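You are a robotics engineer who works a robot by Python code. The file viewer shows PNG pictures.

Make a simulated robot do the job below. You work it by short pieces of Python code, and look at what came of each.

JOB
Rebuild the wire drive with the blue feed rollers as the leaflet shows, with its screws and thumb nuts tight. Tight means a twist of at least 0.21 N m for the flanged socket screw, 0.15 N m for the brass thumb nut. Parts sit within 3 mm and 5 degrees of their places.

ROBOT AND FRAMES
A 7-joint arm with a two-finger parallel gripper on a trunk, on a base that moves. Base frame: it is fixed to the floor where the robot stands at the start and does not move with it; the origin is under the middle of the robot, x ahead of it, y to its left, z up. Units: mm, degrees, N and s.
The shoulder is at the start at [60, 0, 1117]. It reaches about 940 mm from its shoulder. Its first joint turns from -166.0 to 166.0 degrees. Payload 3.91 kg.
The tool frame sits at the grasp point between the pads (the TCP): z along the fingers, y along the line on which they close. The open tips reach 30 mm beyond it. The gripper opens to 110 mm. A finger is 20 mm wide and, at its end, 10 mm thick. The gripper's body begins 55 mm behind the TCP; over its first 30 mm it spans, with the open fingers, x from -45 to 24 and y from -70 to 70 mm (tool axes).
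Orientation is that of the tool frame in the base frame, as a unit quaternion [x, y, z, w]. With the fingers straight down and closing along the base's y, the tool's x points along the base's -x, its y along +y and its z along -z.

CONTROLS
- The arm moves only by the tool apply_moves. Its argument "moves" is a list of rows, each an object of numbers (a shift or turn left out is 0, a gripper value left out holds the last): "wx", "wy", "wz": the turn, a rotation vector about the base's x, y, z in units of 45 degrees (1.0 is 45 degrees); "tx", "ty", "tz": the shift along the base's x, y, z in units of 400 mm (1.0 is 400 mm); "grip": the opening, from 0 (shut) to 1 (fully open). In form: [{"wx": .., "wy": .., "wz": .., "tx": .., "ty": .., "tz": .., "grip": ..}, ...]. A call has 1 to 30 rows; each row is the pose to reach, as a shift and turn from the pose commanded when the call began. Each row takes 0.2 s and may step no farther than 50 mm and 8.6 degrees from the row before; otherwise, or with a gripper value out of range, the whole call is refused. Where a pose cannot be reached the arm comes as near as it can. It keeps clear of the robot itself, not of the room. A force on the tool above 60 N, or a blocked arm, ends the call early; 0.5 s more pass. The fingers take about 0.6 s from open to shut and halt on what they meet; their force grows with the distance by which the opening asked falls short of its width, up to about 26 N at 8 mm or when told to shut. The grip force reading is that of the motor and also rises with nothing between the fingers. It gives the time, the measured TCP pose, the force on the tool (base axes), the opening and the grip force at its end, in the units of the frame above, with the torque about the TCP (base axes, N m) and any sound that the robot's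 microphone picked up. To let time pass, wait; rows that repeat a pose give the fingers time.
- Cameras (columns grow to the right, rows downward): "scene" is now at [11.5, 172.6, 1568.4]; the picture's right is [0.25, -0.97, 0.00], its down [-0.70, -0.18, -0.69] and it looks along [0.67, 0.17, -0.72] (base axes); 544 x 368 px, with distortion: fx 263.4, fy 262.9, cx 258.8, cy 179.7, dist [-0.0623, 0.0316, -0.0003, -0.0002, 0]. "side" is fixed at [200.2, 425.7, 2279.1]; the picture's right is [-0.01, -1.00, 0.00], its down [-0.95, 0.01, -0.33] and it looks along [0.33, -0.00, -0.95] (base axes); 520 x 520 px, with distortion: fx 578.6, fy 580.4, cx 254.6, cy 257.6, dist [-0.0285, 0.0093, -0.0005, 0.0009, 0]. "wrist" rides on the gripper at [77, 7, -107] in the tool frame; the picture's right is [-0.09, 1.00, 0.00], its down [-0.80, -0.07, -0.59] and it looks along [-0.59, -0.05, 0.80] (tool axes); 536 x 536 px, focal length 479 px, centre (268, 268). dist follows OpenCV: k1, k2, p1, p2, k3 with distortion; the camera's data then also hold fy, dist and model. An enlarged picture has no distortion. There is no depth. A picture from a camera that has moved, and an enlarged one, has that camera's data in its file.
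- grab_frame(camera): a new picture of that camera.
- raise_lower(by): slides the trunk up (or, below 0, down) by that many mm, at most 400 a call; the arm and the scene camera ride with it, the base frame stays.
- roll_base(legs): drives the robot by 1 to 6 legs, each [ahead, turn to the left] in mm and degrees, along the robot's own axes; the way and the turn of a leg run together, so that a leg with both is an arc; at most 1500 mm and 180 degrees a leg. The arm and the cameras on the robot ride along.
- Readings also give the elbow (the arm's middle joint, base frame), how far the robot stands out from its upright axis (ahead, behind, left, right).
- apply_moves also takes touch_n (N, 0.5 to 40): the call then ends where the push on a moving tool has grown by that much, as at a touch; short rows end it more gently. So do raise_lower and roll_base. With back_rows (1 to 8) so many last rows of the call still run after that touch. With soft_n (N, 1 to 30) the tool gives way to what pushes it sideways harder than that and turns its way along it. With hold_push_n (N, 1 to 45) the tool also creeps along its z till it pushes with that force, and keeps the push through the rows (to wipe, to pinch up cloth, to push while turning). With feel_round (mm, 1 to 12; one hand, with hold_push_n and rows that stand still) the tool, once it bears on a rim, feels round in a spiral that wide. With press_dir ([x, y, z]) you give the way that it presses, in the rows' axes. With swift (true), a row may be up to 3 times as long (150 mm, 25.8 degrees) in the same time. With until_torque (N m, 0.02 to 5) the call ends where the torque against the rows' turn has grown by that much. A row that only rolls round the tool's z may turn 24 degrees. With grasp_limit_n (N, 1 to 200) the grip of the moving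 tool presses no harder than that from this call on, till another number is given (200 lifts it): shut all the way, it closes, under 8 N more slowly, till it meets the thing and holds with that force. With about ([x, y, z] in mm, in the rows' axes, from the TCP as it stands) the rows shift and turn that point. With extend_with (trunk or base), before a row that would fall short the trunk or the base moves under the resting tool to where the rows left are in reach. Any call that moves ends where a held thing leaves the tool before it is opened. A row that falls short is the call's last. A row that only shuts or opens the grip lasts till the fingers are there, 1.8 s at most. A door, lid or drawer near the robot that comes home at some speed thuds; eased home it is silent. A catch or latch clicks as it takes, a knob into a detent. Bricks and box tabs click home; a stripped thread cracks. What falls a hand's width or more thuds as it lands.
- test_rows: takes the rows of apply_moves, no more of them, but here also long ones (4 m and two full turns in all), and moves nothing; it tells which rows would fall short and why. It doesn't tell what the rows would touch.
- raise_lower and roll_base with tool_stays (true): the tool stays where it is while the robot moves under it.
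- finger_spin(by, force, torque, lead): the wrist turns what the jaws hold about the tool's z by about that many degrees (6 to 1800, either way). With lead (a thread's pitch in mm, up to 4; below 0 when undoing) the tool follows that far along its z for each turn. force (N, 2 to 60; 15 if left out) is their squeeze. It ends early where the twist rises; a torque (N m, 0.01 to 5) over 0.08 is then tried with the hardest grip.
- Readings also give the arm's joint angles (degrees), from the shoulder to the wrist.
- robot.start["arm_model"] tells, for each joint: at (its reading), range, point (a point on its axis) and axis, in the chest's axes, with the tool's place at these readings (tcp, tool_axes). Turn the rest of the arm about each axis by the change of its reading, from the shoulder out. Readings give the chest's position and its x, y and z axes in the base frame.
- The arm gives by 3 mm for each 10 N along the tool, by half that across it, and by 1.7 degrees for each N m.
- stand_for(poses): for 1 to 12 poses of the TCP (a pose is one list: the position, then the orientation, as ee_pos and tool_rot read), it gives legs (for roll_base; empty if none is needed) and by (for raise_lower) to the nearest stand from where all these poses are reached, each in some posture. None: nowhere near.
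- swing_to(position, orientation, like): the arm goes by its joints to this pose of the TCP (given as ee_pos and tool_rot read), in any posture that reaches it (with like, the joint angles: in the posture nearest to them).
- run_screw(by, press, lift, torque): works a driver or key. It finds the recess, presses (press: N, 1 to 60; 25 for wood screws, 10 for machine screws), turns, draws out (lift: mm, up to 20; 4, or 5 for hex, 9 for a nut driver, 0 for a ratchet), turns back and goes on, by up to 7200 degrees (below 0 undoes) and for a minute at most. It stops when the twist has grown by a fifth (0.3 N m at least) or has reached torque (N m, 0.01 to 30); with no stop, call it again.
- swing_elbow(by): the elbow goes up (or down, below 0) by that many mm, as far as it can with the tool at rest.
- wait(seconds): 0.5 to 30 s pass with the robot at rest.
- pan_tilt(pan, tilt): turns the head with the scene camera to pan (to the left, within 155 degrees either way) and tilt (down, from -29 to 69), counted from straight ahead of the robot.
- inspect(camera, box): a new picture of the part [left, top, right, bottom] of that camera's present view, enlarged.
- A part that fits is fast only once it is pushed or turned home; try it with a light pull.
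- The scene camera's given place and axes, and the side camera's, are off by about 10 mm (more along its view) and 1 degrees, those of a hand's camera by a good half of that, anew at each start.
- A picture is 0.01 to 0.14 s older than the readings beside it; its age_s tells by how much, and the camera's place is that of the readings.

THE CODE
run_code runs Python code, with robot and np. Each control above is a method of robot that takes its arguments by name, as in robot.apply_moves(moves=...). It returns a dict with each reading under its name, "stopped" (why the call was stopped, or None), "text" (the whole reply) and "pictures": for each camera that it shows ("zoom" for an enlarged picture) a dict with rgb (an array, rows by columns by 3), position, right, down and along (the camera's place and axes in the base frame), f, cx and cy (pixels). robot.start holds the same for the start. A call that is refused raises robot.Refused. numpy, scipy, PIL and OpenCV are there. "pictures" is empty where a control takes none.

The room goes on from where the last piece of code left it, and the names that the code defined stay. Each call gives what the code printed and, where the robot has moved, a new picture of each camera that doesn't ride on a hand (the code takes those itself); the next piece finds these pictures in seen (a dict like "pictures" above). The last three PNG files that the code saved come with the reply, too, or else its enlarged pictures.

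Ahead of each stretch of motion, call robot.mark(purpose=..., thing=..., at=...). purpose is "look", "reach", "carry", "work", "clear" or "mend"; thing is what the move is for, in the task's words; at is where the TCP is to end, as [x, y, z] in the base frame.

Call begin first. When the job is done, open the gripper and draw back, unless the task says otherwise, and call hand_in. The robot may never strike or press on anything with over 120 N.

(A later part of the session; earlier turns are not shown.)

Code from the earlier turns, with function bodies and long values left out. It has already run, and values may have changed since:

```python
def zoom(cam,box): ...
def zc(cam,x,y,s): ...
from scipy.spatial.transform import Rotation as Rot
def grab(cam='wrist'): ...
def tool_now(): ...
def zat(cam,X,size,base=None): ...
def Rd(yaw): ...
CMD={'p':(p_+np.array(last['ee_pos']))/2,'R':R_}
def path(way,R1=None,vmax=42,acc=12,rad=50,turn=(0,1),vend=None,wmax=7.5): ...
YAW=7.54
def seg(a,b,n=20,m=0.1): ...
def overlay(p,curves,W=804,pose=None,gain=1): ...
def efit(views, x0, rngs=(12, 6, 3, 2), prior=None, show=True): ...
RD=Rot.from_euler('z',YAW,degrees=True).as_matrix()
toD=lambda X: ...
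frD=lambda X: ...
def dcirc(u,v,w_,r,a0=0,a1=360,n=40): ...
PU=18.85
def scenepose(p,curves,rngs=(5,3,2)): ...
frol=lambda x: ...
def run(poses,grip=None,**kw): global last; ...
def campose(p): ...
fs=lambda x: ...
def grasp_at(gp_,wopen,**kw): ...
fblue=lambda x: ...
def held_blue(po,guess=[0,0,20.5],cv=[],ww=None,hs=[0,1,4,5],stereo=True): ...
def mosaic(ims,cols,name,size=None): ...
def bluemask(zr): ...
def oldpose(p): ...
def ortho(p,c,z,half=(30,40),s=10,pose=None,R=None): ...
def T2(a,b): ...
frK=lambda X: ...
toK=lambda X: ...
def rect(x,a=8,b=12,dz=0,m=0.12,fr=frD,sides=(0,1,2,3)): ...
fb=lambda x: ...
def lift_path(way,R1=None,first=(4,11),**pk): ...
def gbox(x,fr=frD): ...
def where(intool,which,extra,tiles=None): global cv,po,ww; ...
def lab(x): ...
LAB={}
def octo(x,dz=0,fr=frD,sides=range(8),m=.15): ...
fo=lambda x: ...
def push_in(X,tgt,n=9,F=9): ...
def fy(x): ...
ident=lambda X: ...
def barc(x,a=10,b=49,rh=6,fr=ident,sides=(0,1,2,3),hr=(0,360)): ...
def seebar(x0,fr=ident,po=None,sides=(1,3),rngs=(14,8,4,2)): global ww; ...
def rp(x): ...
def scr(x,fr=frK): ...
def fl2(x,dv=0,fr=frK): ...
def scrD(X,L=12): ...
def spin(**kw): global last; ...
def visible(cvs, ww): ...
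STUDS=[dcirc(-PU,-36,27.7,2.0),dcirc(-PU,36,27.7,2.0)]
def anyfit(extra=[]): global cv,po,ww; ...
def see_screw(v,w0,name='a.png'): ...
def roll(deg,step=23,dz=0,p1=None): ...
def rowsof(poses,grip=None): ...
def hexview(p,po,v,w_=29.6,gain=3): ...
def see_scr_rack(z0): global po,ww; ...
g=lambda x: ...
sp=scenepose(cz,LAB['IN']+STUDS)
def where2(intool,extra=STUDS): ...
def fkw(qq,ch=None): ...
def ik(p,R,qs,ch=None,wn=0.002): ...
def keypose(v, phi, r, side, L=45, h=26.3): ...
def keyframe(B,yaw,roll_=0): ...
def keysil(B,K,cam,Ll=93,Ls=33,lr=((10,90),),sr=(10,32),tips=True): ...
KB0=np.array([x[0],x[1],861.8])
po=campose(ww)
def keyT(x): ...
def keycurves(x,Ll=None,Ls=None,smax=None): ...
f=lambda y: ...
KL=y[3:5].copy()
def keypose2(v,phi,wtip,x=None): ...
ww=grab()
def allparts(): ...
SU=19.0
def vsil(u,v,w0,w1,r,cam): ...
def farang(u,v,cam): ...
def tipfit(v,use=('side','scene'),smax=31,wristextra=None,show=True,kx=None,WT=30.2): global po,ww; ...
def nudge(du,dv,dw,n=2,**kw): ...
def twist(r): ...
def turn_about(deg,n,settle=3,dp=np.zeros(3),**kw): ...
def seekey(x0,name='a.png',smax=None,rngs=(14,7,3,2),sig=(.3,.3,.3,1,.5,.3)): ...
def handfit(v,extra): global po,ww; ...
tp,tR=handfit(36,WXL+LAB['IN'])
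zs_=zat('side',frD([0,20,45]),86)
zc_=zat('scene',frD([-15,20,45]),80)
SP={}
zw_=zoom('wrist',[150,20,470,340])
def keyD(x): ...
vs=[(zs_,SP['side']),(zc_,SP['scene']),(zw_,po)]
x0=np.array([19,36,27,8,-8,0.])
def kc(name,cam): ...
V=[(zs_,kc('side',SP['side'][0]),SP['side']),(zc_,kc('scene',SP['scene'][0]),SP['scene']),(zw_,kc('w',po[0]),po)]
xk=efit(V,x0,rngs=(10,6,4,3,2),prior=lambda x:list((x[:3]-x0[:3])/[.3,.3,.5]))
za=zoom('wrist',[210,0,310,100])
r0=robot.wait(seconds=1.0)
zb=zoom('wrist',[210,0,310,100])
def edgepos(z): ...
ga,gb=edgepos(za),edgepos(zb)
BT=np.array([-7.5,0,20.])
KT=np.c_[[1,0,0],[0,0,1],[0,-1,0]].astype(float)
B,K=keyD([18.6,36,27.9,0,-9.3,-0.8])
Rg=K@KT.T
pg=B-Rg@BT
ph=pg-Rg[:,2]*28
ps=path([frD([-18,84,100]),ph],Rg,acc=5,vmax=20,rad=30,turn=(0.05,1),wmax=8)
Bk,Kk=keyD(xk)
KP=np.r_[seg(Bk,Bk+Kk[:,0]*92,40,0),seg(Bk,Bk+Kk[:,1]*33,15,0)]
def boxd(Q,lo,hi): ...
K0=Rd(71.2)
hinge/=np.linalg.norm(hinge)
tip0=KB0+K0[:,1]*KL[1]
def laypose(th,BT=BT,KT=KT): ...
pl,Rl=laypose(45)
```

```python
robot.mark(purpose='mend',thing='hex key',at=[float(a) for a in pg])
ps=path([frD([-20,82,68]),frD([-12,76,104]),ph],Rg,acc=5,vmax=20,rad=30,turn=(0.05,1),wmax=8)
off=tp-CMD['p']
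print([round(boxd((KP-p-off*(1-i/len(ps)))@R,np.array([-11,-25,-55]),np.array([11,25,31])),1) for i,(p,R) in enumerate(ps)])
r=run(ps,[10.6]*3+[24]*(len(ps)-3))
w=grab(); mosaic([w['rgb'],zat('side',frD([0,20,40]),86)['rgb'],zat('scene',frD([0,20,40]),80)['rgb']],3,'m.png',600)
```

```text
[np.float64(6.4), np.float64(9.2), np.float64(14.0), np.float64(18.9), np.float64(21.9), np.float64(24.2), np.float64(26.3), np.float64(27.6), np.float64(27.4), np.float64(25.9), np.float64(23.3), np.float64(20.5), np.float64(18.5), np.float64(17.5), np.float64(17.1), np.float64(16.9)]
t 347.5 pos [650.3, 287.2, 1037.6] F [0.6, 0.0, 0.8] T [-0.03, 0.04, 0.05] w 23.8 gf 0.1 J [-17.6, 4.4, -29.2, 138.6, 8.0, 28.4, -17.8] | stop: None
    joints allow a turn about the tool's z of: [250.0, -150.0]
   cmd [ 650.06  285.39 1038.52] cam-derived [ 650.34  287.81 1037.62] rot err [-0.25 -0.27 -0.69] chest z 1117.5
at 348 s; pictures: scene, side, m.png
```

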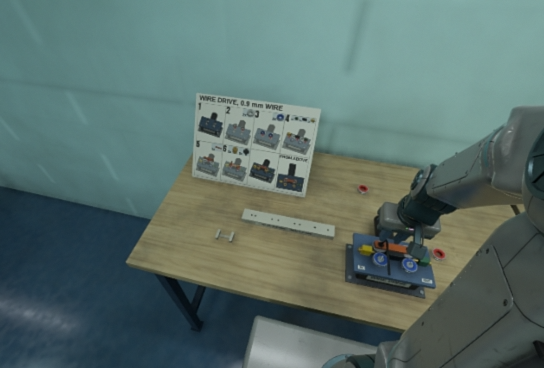

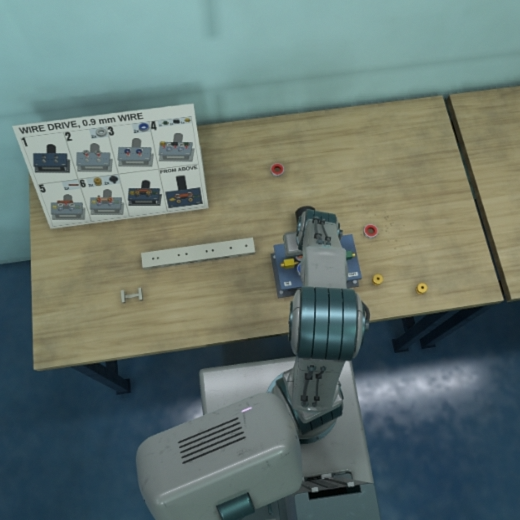

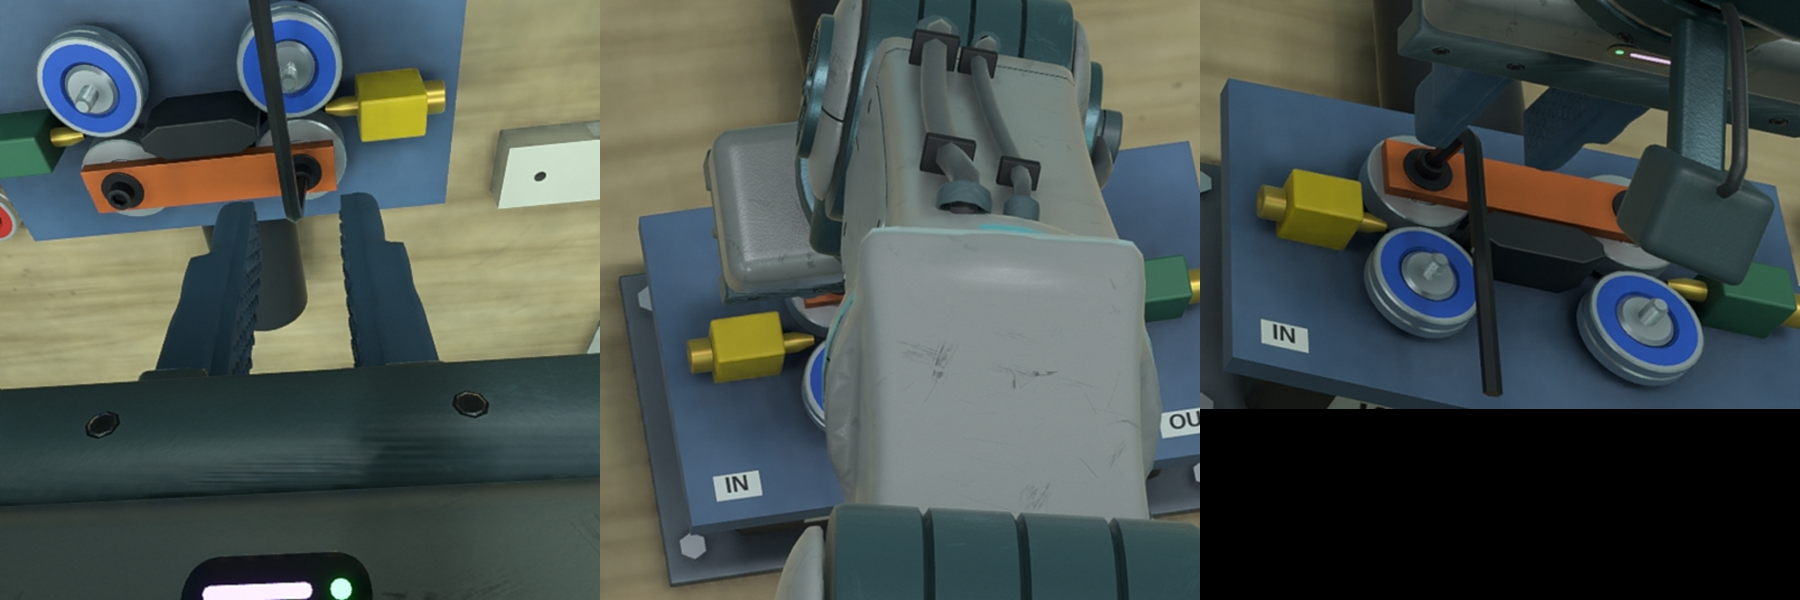

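```python
tp,tR=anyfit(STUDS+LAB)
print('rot err',Rot.from_matrix(tR@Rg.T).as_rotvec(degrees=True),'pos err',RD.T@(tp-ph))
zw=zoom('wrist',[150,0,370,220]); zc=zat('scene',frD([0,20,40]),80)
cam=campose(zc)[0]
sp=scenepose(zc,[dcirc(-PU,-36,27.7,2.0),dcirc(-PU,36,27.7,2.0),dcirc(-PU,-36,15.3,16.45)],rngs=(3,2))
V=[(zc,lambda x:keysil(*keyD(x),sp[0],KL[0],KL[1],lr=((6,88),),sr=(8,24),tips=False),sp),(zw,lambda x:keysil(*keyD(x),po[0],KL[0],KL[1],lr=((6,66),),sr=(8,24),tips=False)[:2],po)]
xk2=efit(V,xk,rngs=(10,6,4,3,2),prior=lambda x:list((x[:3]-[19,36,27.6])/[.3,.3,.5]))
mosaic([overlay(p,keysil(*keyD(xk2),q[0],KL[0],KL[1])+[dcirc(SU,36,30.2,4.5),dcirc(-PU,36,27.7,2)],900,pose=q,gain=1.5) for p,f,q in V],2,'m.png')
```

```text
Traceback (most recent call last):
  File "code100", line 1, in <module>
    tp,tR=anyfit(STUDS+LAB)
                 ~~~~~^~~~
TypeError: can only concatenate list (not "dict") to list
at 348 s; pictures: none, as the robot has not moved
```

```python
tp,tR=anyfit(STUDS)
print('rot err',Rot.from_matrix(tR@Rg.T).as_rotvec(degrees=True),'pos err',RD.T@(tp-ph))
zw=zoom('wrist',[150,0,370,220]); zc=zat('scene',frD([0,20,40]),80)
cam=campose(zc)[0]
sp=scenepose(zc,[dcirc(-PU,-36,27.7,2.0),dcirc(-PU,36,27.7,2.0),dcirc(-PU,-36,15.3,16.45)],rngs=(3,2))
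V=[(zc,lambda x:keysil(*keyD(x),sp[0],KL[0],KL[1],lr=((6,88),),sr=(8,24),tips=False),sp),(zw,lambda x:keysil(*keyD(x),po[0],KL[0],KL[1],lr=((6,66),),sr=(8,24),tips=False)[:2],po)]
xk2=efit(V,xk,rngs=(10,6,4,3,2),prior=lambda x:list((x[:3]-[19,36,27.6])/[.3,.3,.5]))
mosaic([overlay(p,keysil(*keyD(xk2),q[0],KL[0],KL[1])+[dcirc(SU,36,30.2,4.5),dcirc(-PU,36,27.7,2)],900,pose=q,gain=1.5) for p,f,q in V],2,'m.png')
```

```text
fit [-0.61 -1.26  1.62 -0.02 -0.05  0.05] n 526 inl 0.96 med 0.25
tcp in drive [ -1.94  37.43 107.22]
rot err [-0.27 -0.32 -0.64] pos err [-0.08  1.24  0.81]
fit [ 0.04 -0.01] n 120 inl 0.99 med 0.31
fit [19.42 36.1  27.39  3.32 -7.21  1.5 ] n 204 inl 0.98 med 0.02
at 348 s; pictures: m.png
```

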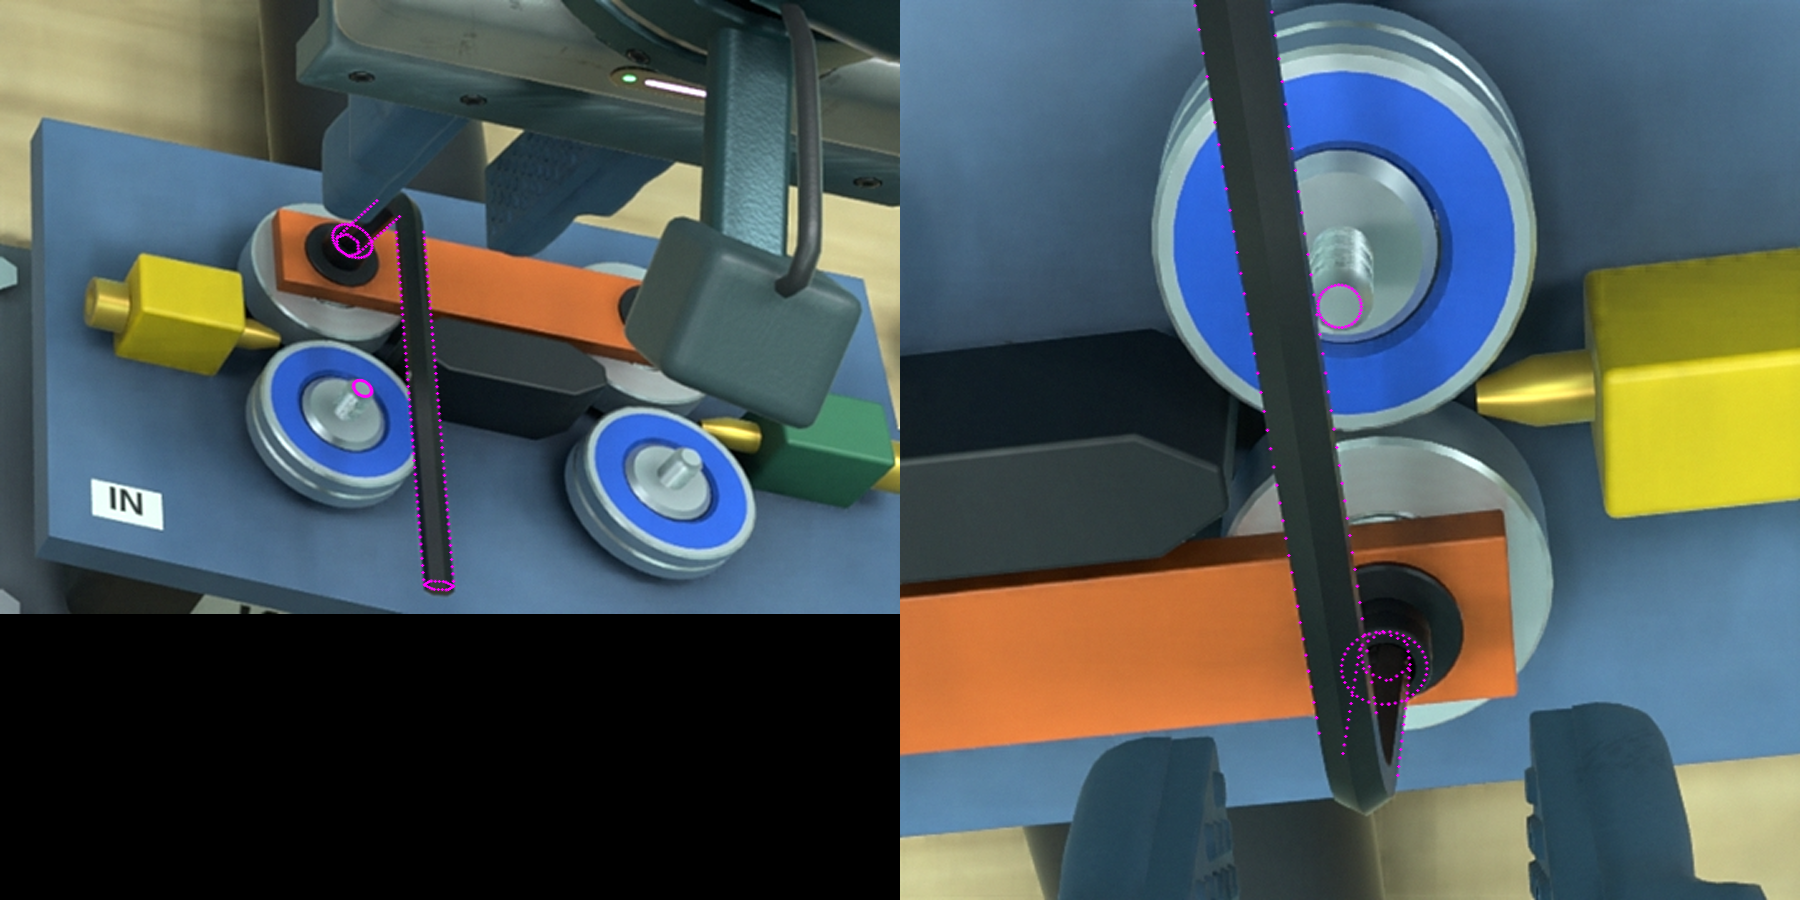

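```python
eR=tR@CMD['R'].T; ep=tp-CMD['p']
B,K=keyD([18.8,36,27.4,1.0,-7.5,0.5]); Rg=K@KT.T; pg=B-Rg@BT
Rc=eR.T@Rg; pc=pg-ep
ps=path([pc],Rc,acc=5)
r=run(ps+[(pc,Rc)],list(np.linspace(24,14,len(ps)))+[14])
tp,tR=anyfit(STUDS); print('rot err',Rot.from_matrix(tR@Rg.T).as_rotvec(degrees=True),'pos err',RD.T@(tp-pg))
Bk,Kk=keyD(xk2); print('bend in tool',tR.T@(Bk-tp),'tip',tR.T@(Bk+Kk[:,1]*KL[1]-tp))
mosaic([ww['rgb'],zat('scene',frD([0,30,50]),60)['rgb']],2,'m.png',800)
```

```text
t 348.7 pos [655.7, 285.3, 1007.7] F [0.3, -0.1, -1.3] T [-0.03, 0.02, 0.01] w 13.6 gf 0.0 J [-13.1, 10.5, -26.6, 138.0, 17.3, 26.7, -29.9] | stop: None
    joints allow a turn about the tool's z of: [250.0, -220.0]
   cmd [ 656.73  283.82 1010.05] cam-derived [ 655.26  285.47 1009.92] rot err [ 0.01 -0.23 -0.29] chest z 1117.5
fit [-0.76 -1.04 -0.34 -0.   -0.08  0.04] n 493 inl 0.9 med 0.25
tcp in drive [ 2.56 34.71 77.6 ]
rot err [0.27 0.01 0.39] pos err [-1.91 -0.29 -1.15]
bend in tool [-10.32  -1.15  19.23] tip [-10.14   0.03  52.  ]
at 349 s; pictures: scene, side, m.png
```

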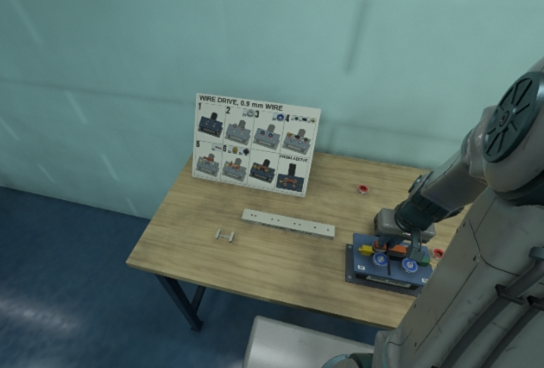

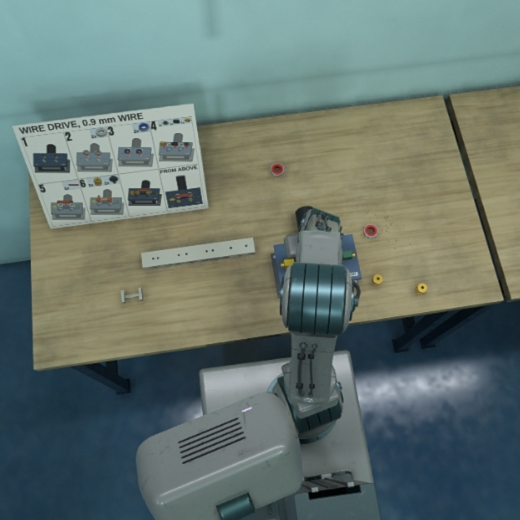

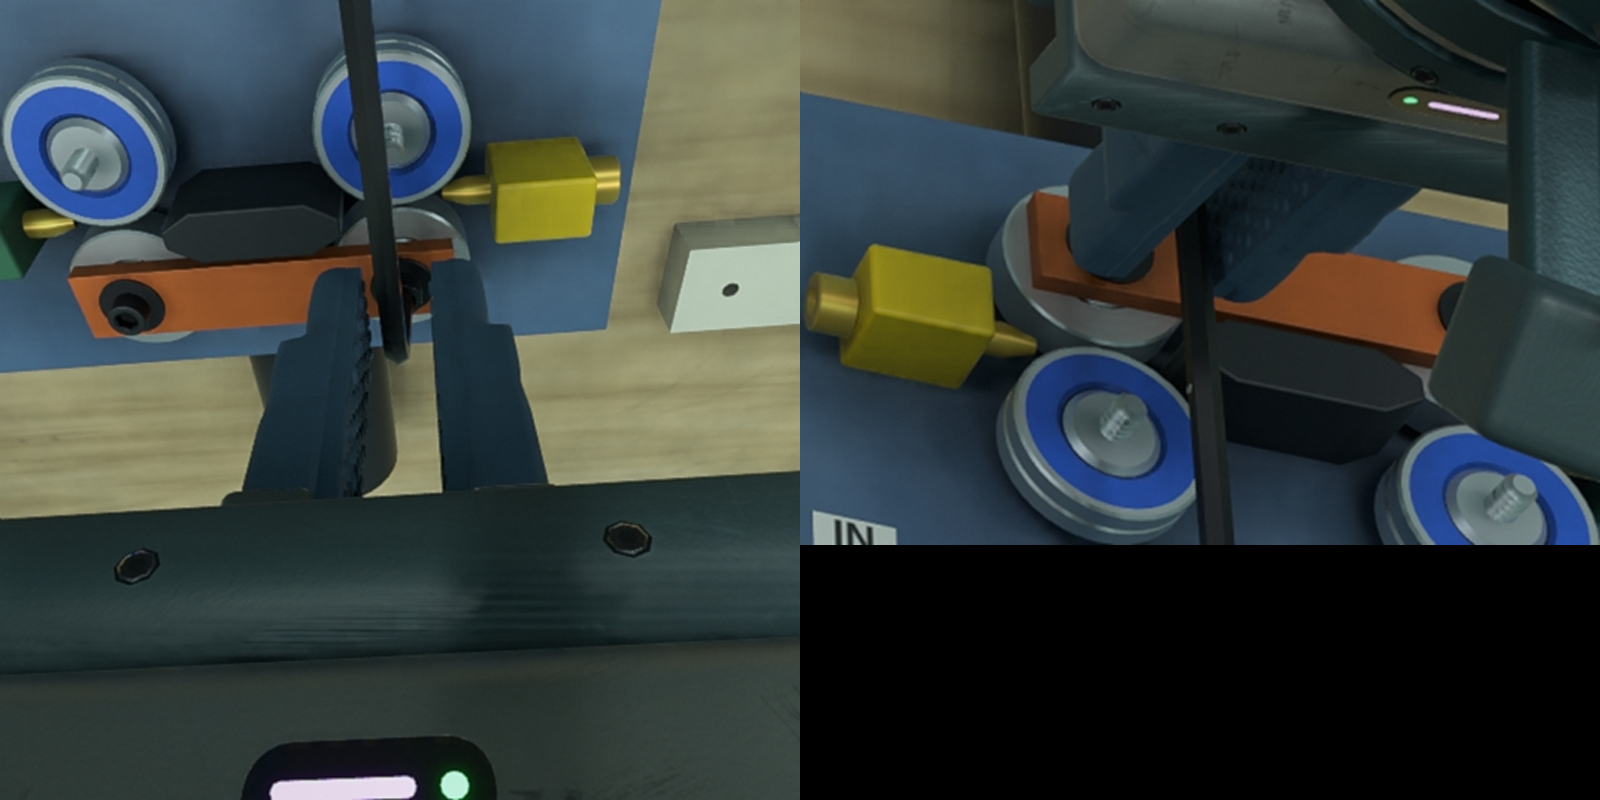

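```python
p1=CMD['p']-CMD['R'][:,0]*2.8
r=run([((CMD['p']+p1)/2,CMD['R']),(p1,CMD['R']),(p1,CMD['R']),(p1,CMD['R'])],[14,14,14,0],grasp_limit_n=200)
tp,tR=anyfit(STUDS)
print('socket in tool',tR.T@(frD([19,36,27.3])-tp))
zw=zoom('wrist',[190,120,330,260])
mosaic([ww['rgb'],zat('scene',frD([0,30,50]),60)['rgb'],np.clip(zw['rgb']*1.8,0,255).astype(np.uint8)],2,'m.png',800)
```

```text
t 349.7 pos [657.9, 286.9, 1010.5] F [-0.4, -0.1, 0.2] T [0.03, 0.04, 0.0] w 4.3 gf 25.9 J [-13.1, 10.7, -26.6, 137.3, 17.3, 27.2, -29.7] | stop: None
    mean force: [-0.43, -0.17, -0.03]
    joints allow a turn about the tool's z of: [250.0, -220.0]
   cmd [ 659.48  284.23 1010.4 ] cam-derived [ 659.15  286.08 1009.81] rot err [ 0.   -0.23 -0.28] chest z 1117.5
fit [-1.04 -1.07  1.41 -0.07 -0.09  0.  ] n 424 inl 0.97 med 0.24
tcp in drive [ 6.22 34.62 79.25]
socket in tool [-5.89  0.12 53.19]
at 350 s; pictures: scene, side, m.png
```

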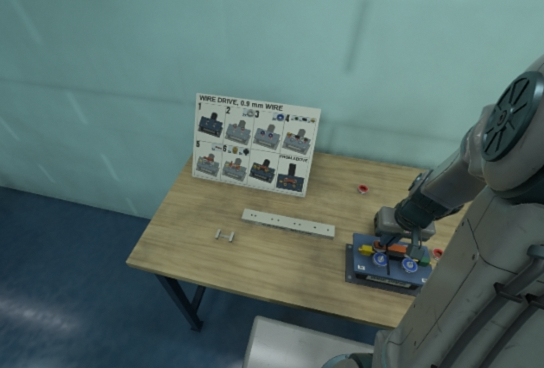

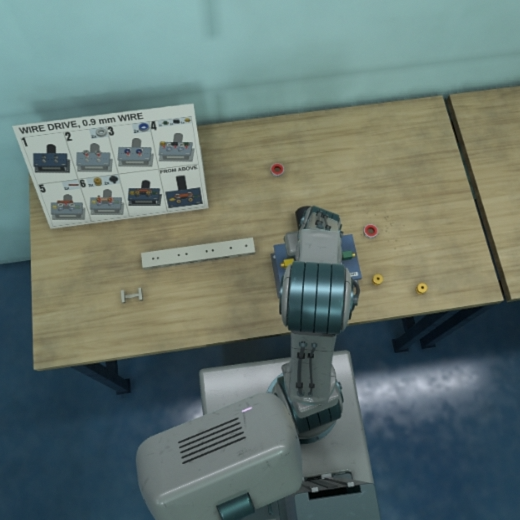

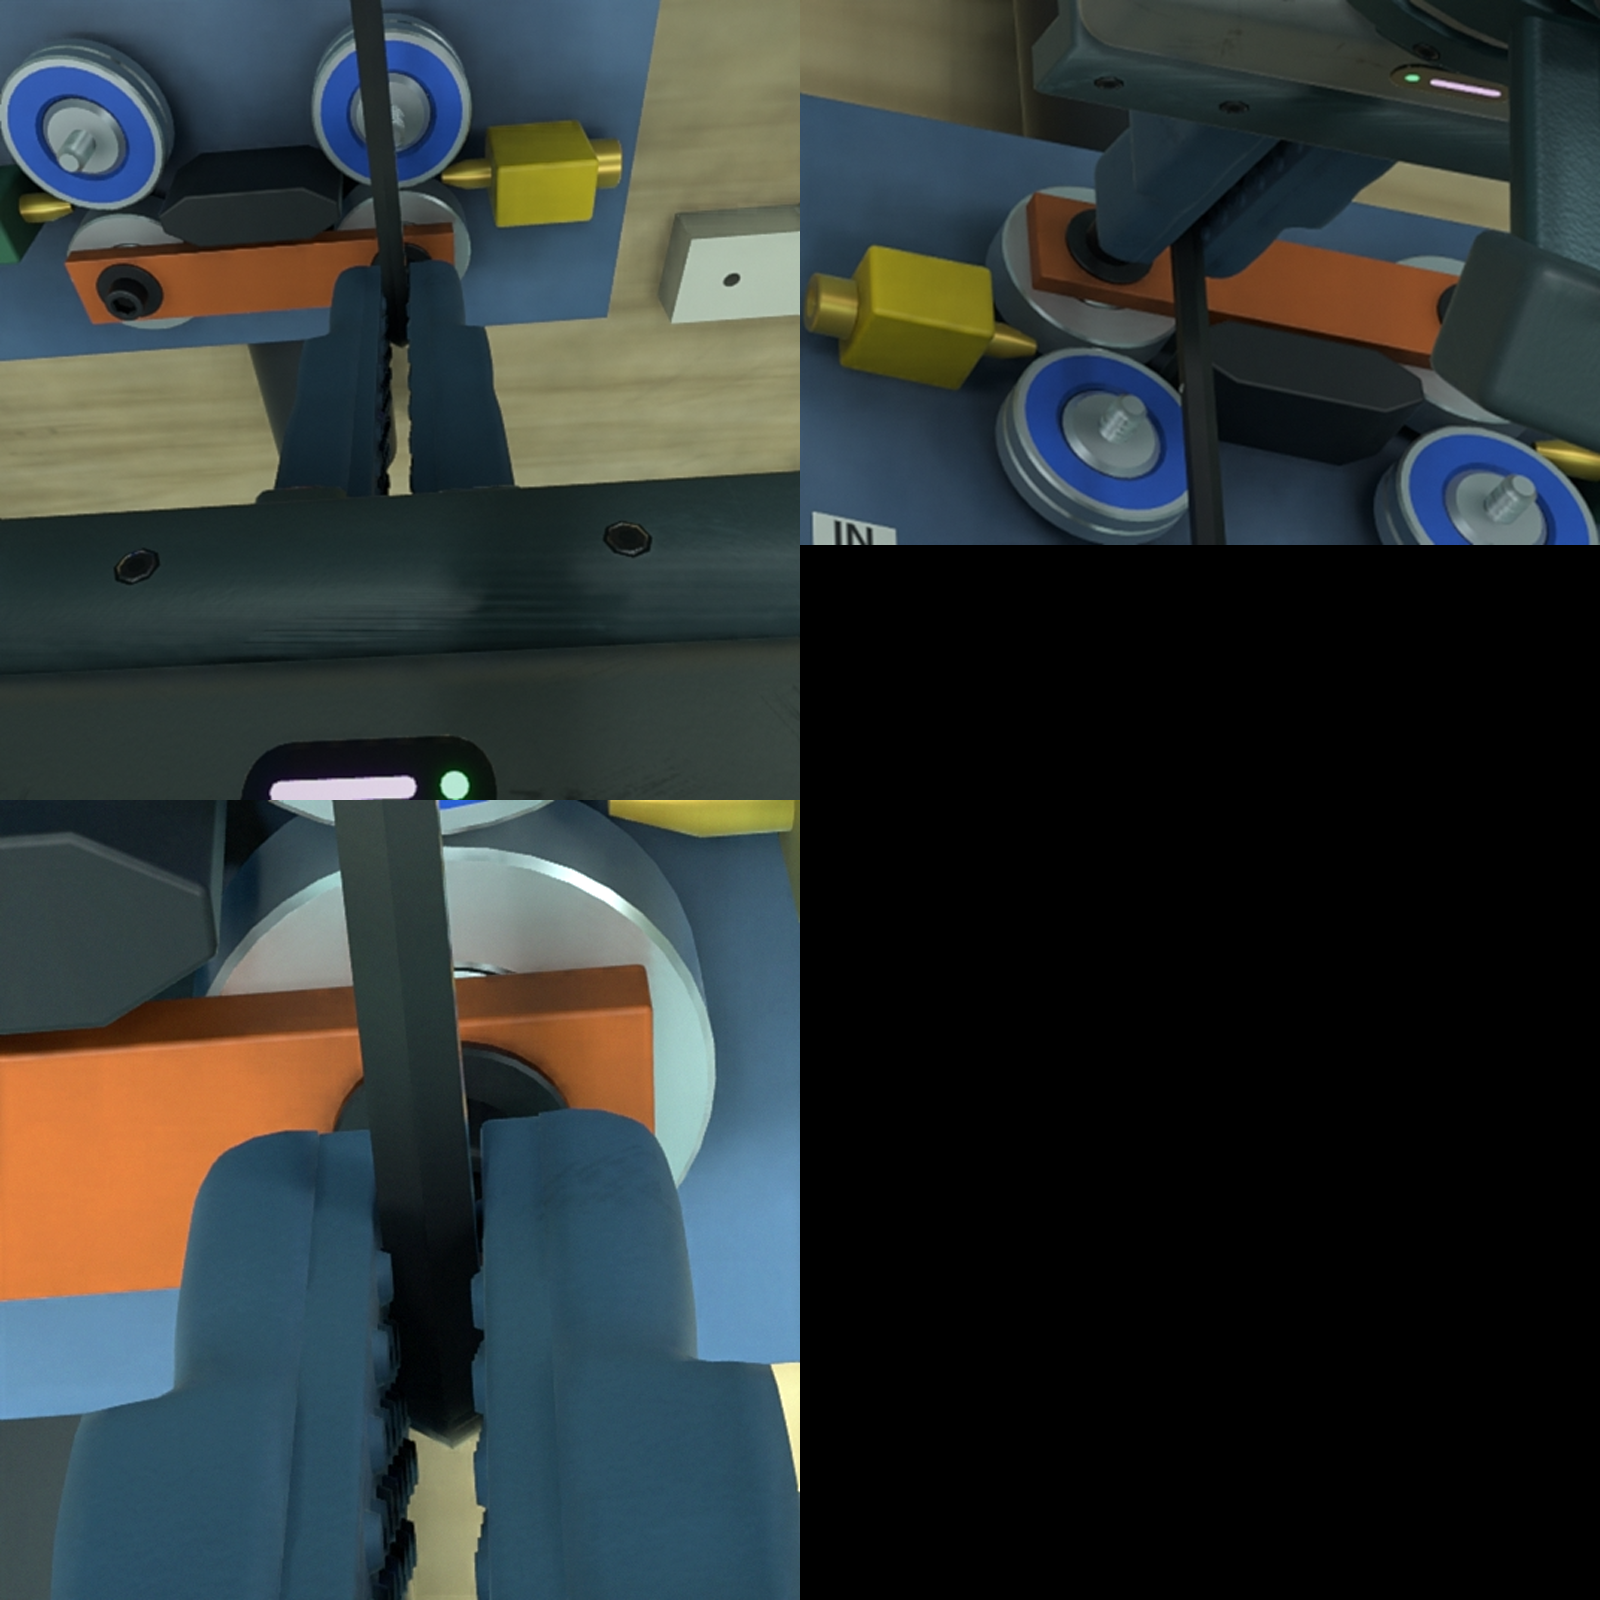

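```python
TIP=np.array([-6.0,0,53.0])
eR=tR@CMD['R'].T
c=CMD['p']+CMD['R']@TIP; R1=eR.T@Rd(YAW+0.5); rv=Rot.from_matrix(R1@CMD['R'].T).as_rotvec()
ps=[]
for f in (.25,.6,.9,1):
    R=Rot.from_rotvec(rv*f).as_matrix()@CMD['R']; ps.append((c-R@TIP,R))
robot.mark(purpose='work',thing='flanged socket screw',at=[float(a) for a in ps[-1][0]])
r=run(ps+[ps[-1]]*3,hold_push_n=4); twist(r)
tp,tR=anyfit(STUDS)
print('tip',toD(tp+tR@TIP),'tilt',np.degrees(tR[:2,2]))
mosaic([ww['rgb'],zat('scene',frD([0,30,50]),60)['rgb']],2,'m.png',800)
```

```text
t 351.3 pos [664.2, 288.0, 1011.3] F [0.0, 0.4, 3.4] T [0.03, 0.04, -0.01] w 4.3 gf 25.9 J [-16.0, 14.6, -28.3, 131.6, 11.7, 36.2, -22.6] | stop: None
    mean force: [-0.71, 0.74, 4.01]
    joints allow a turn about the tool's z of: [250.0, -220.0]
   cmd [ 666.13  286.36 1010.61] cam-derived [ 664.11  287.81 1009.92] rot err [-0.03 -0.18 -0.3 ] chest z 1117.5
   >> F drive [-0.61  0.83  4.01] M about tip [-0.01  0.03 -0.01] twist -0.015 -0.012
fit [ 0.8  -0.96  2.3   0.01 -0.03 -0.  ] n 414 inl 0.97 med 0.23
tcp in drive [13.12 35.7  80.15]
tip [19.03 35.8  27.14] tilt [-0.11  0.04]
at 351 s; pictures: scene, side, m.png
```

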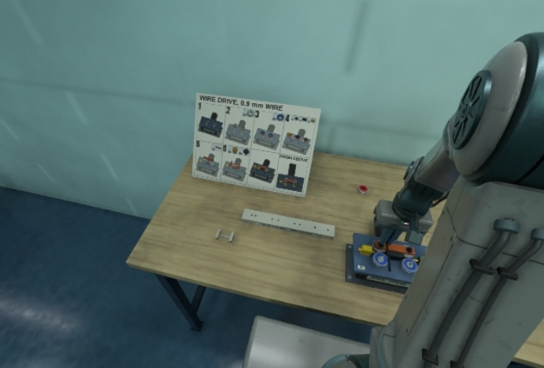

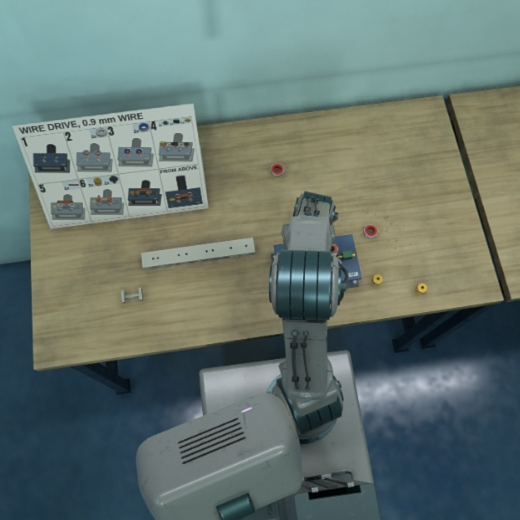

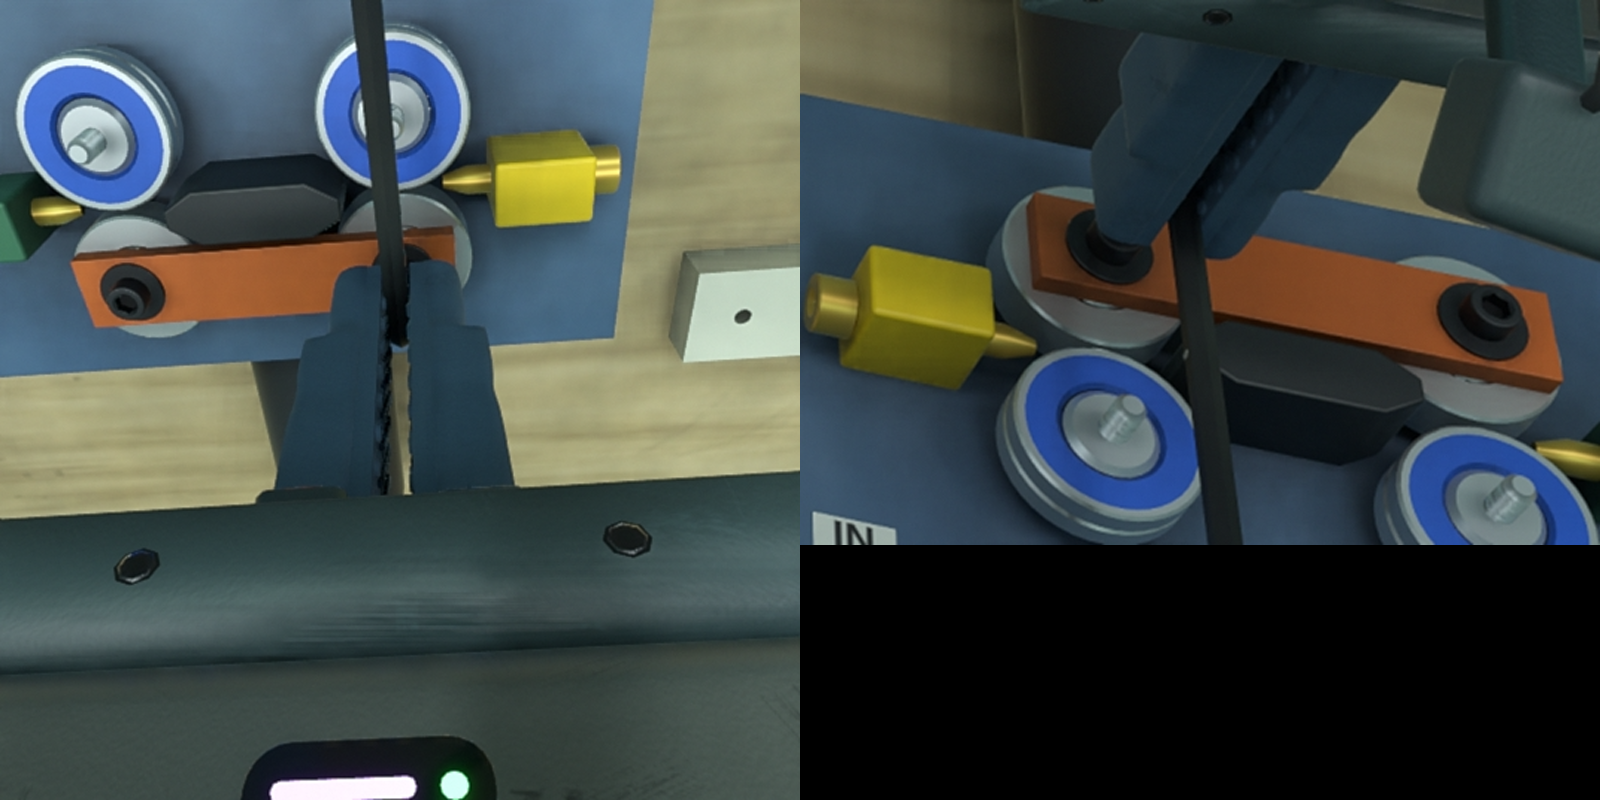

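```python
def yawnow():
    p,R=tool_now(); return np.degrees(np.arctan2(-R[1,0],-R[0,0]))-YAW
print('yaw0',yawnow())
Rb=CMD['R'].copy(); cb=CMD['p']+CMD['R']@TIP
r,tw=turn_about(40,20,settle=0,until_torque=0.28,hold_push_n=4)
print(r['text'][:500]); print('yaw',yawnow())
w=grab(); zw=zoom('wrist',[190,120,330,260])
mosaic([w['rgb'],zat('scene',frD([0,30,50]),60)['rgb'],np.clip(zw['rgb']*1.8,0,255).astype(np.uint8)],3,'m.png',600)
```

```text
yaw0 0.47704502618883726
t 354.3 pos [665.1, 288.7, 1010.2] F [0.0, 1.4, 0.2] T [0.07, -0.02, 0.15] w 4.4 gf 25.5 J [-18.1, 14.7, -30.6, 131.9, 13.3, 36.1, -10.7] | stop: stopped in row 8: the torque grew by the amount asked; the commanded pose is now the measured one
    joints allow a turn about the tool's z of: [230.0, -180.0]
    stopped in row 8: the torque grew by the amount asked; the commanded pose is now the measured one
   cmd [ 664.45  289.27 1010.64] cam-derived [ 663.8   289.83 1011.08] rot err [0. 0. 0.] chest z 1117.4
   >> F drive [0.18 1.39 0.2 ] M about tip [-0.01 -0.02  0.14] twist 0.142 0.142
t: 354.3
ee_pos: [665.1, 288.7, 1010.2]
tool_rot: [0.046, 0.999, 0.004, 0.001]
wrist_force: [0.0, 1.4, 0.2]
ft_torque: [0.07, -0.02, 0.15]
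width: 4.4
gripper_force: 25.5
joint angles: [-18.1, 14.7, -30.6, 131.9, 13.3, 36.1, -10.7]
elbow: [434.0, 341.3, 1479.6]
joints allow a turn about the tool's z of: [230.0, -180.0]
trunk travel left (down, up): [-563.0, 47.0]
robot x, y, heading: [252.4, 302.5, 6.5]
stands out: [467.0, 257.0, 262.0, 258.0]
chest position: [251.1, 300.1, 1117.4]
chest axes: [[
yaw -12.860624708119742
at 354 s; pictures: scene, side, m.png
```

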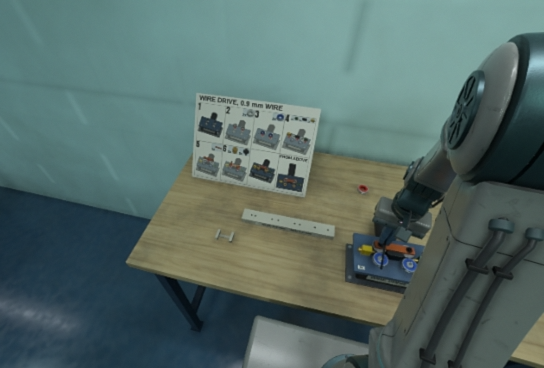

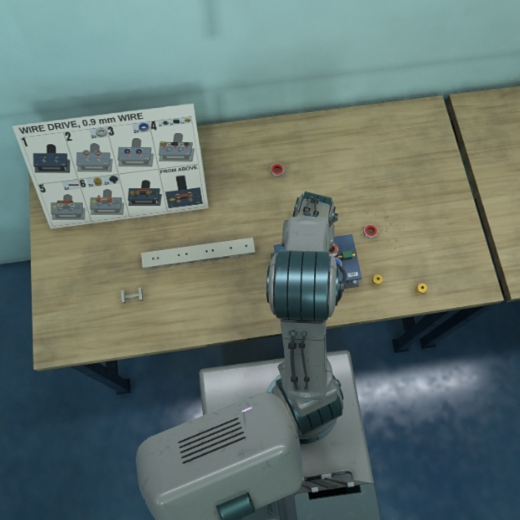

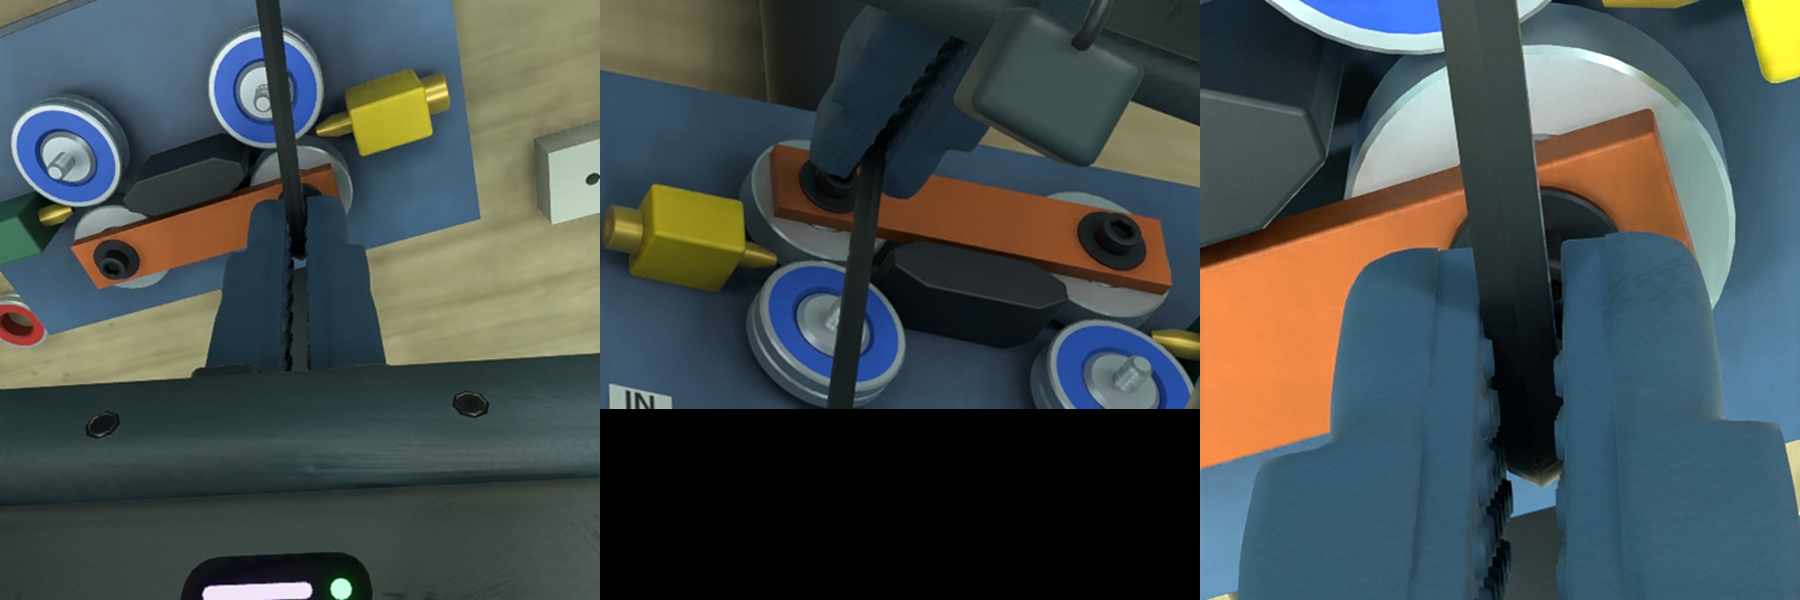

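```python
r,tw=turn_about(3,3,settle=0,dp=np.array([0,0,-.8]))
print('yaw',yawnow())
for i in range(4):
    g=robot.grab_frame(camera='wrist'); print({a:g[a] for a in g if a in('t','ft_torque','wrist_force')})
```

```text
t 355.2 pos [665.1, 288.8, 1010.2] F [-1.0, 1.0, 3.1] T [0.15, 0.01, 0.34] w 4.7 gf 25.7 J [-18.1, 14.8, -30.9, 131.8, 14.1, 36.3, -8.8] | stop: None
    joints allow a turn about the tool's z of: [230.0, -180.0]
   cmd [ 664.47  289.58 1009.84] cam-derived [ 664.6   288.69 1010.95] rot err [ 0.44 -0.    0.3 ] chest z 1117.5
   >> F drive [-0.86  1.12  3.1 ] M about tip [ 0.09 -0.04  0.33] twist 0.335 0.335
yaw -15.55937251335699
{}
{}
{}
{}
at 355 s; pictures: scene, side
```

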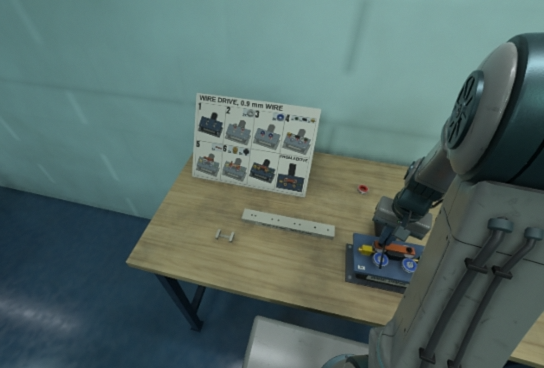

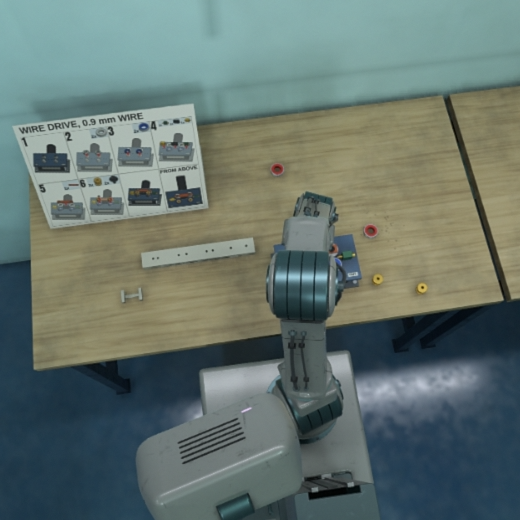

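```python
c=CMD['p']+CMD['R']@TIP; R0=CMD['R'].copy()
Rz=lambda a:Rot.from_euler('z',a,degrees=True).as_matrix()
ps=[(c-Rz(3)@R0@TIP,Rz(3)@R0),(c+[0,0,.8]-Rz(6)@R0@TIP,Rz(6)@R0),(c+[0,0,3]-Rz(6)@R0@TIP,Rz(6)@R0),(c+[0,0,7]-Rz(6)@R0@TIP,Rz(6)@R0)]
Rr=Rz(1.0)@Rb; cr=cb+RD@np.array([0,-72,0]); ph=cr+[0,0,5.5]-Rr@TIP
sv=dict(CMD); CMD['p'],CMD['R']=ps[-1]
ps2=path([ps[-1][0]+[0,0,10],ph+[0,0,9],ph],Rr,acc=5,vmax=22,rad=12,turn=(.1,.9)); CMD.update(sv)
robot.mark(purpose='carry',thing='hex key',at=[float(a) for a in ph])
r=run(ps+ps2)
tp,tR=anyfit(STUDS)
print('tip',toD(tp+tR@TIP),'tilt',np.degrees(tR[:2,2]),'yaw',np.degrees(np.arctan2(-tR[1,0],-tR[0,0]))-YAW)
zw=zoom('wrist',[190,120,330,260])
mosaic([ww['rgb'],zat('scene',frD([0,0,50]),80)['rgb'],np.clip(zw['rgb']*1.8,0,255).astype(np.uint8)],3,'m.png',600)
```

```text
t 357.8 pos [678.0, 215.2, 1015.7] F [0.5, 0.2, 0.1] T [0.02, -0.02, -0.02] w 4.1 gf 25.6 J [-5.4, 16.9, -29.2, 127.4, 13.1, 38.6, -35.7] | stop: None
    joints allow a turn about the tool's z of: [260.0, -150.0]
   cmd [ 675.6   214.89 1016.11] cam-derived [ 677.86  215.65 1015.45] rot err [-0.01 -0.2  -0.26] chest z 1117.5
fit [-0.64 -1.    1.67 -0.15  0.   -0.  ] n 447 inl 1.0 med 0.24
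tcp in drive [ 15.75 -37.81  84.99]
tip [ 21.62 -37.73  31.98] tilt [-0.12 -0.1 ] yaw 1.5119766402157735
at 358 s; pictures: scene, side, m.png
```

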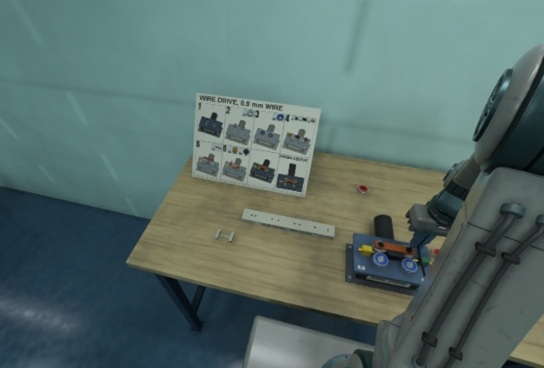

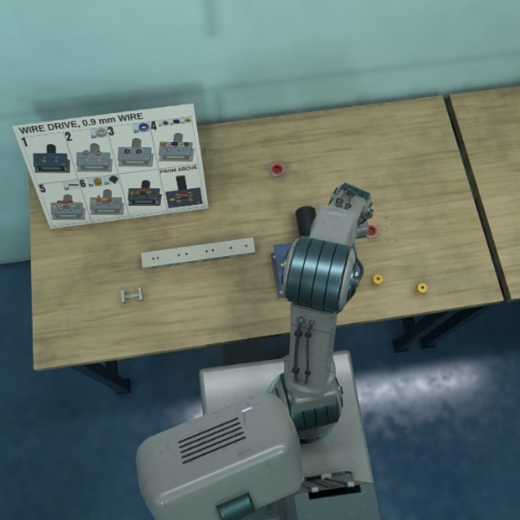

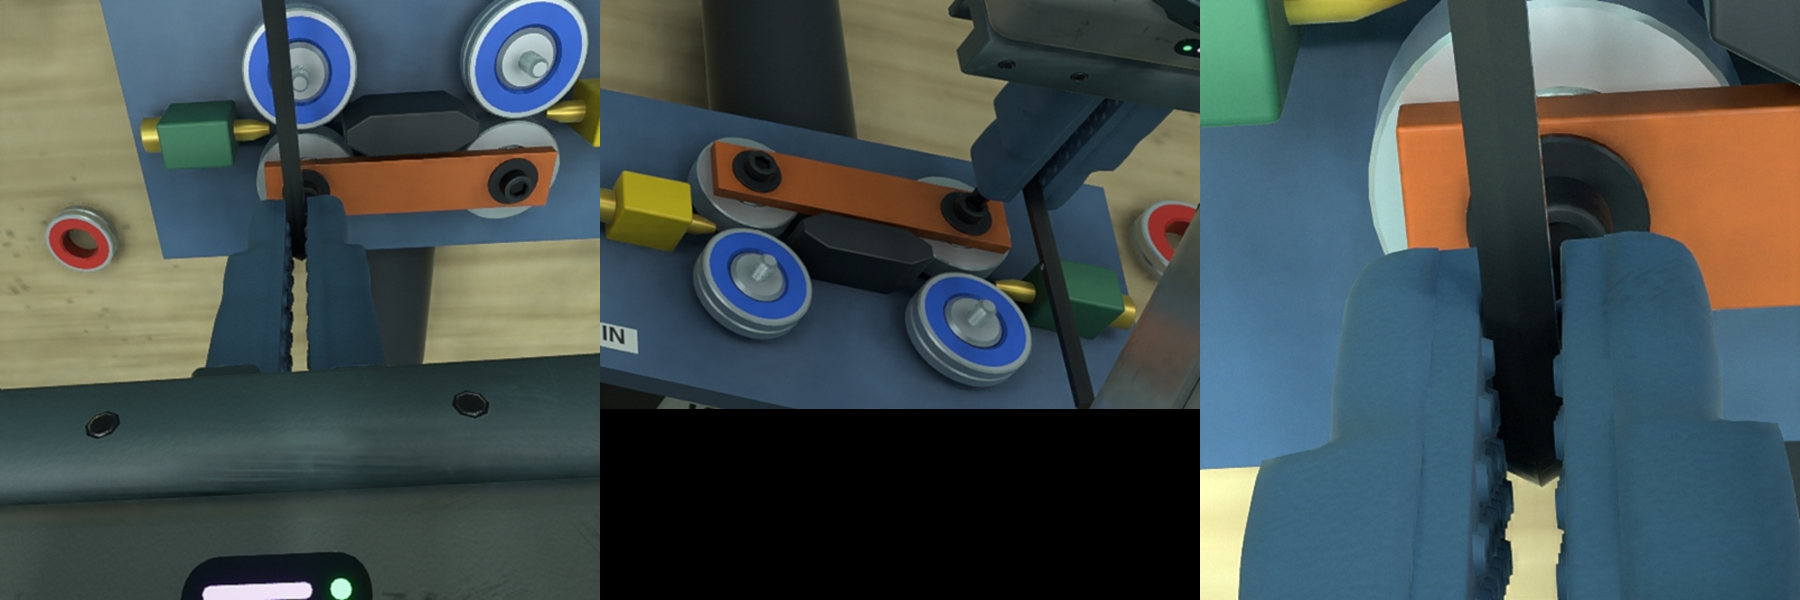

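```python
r=nudge(-2.4,1.6,0,2)
def tipnow():
    global tp,tR
    tp,tR=anyfit(STUDS); T=toD(tp+tR@TIP)
    print('tip',T,'tilt',np.degrees(tR[:2,2]),'yaw',np.degrees(np.arctan2(-tR[1,0],-tR[0,0]))-YAW); return T
T=tipnow()
zc=zat('scene',frD([19,-36,32]),30)
mosaic([np.clip(zc['rgb']*2.,0,255).astype(np.uint8),np.clip(zoom('wrist',[190,120,330,260])['rgb']*1.8,0,255).astype(np.uint8)],2,'m.png',800)
```

```text
t 358.6 pos [674.4, 216.4, 1016.4] F [-0.1, 0.3, -0.7] T [0.03, 0.01, -0.03] w 4.1 gf 26.2 J [-5.7, 16.4, -29.4, 128.0, 12.7, 38.4, -35.4] | stop: None
    joints allow a turn about the tool's z of: [260.0, -150.0]
   cmd [ 673.01  216.16 1016.11] cam-derived [ 674.23  216.75 1016.  ] rot err [ 0.01 -0.24 -0.2 ] chest z 1117.5
fit [-0.45 -1.23  1.98 -0.14  0.   -0.03] n 458 inl 0.96 med 0.24
tcp in drive [ 12.45 -36.5   85.87]
tip [ 18.37 -36.4   32.86] tilt [-0.08 -0.08] yaw 1.545971659764425
at 359 s; pictures: scene, side, m.png
```

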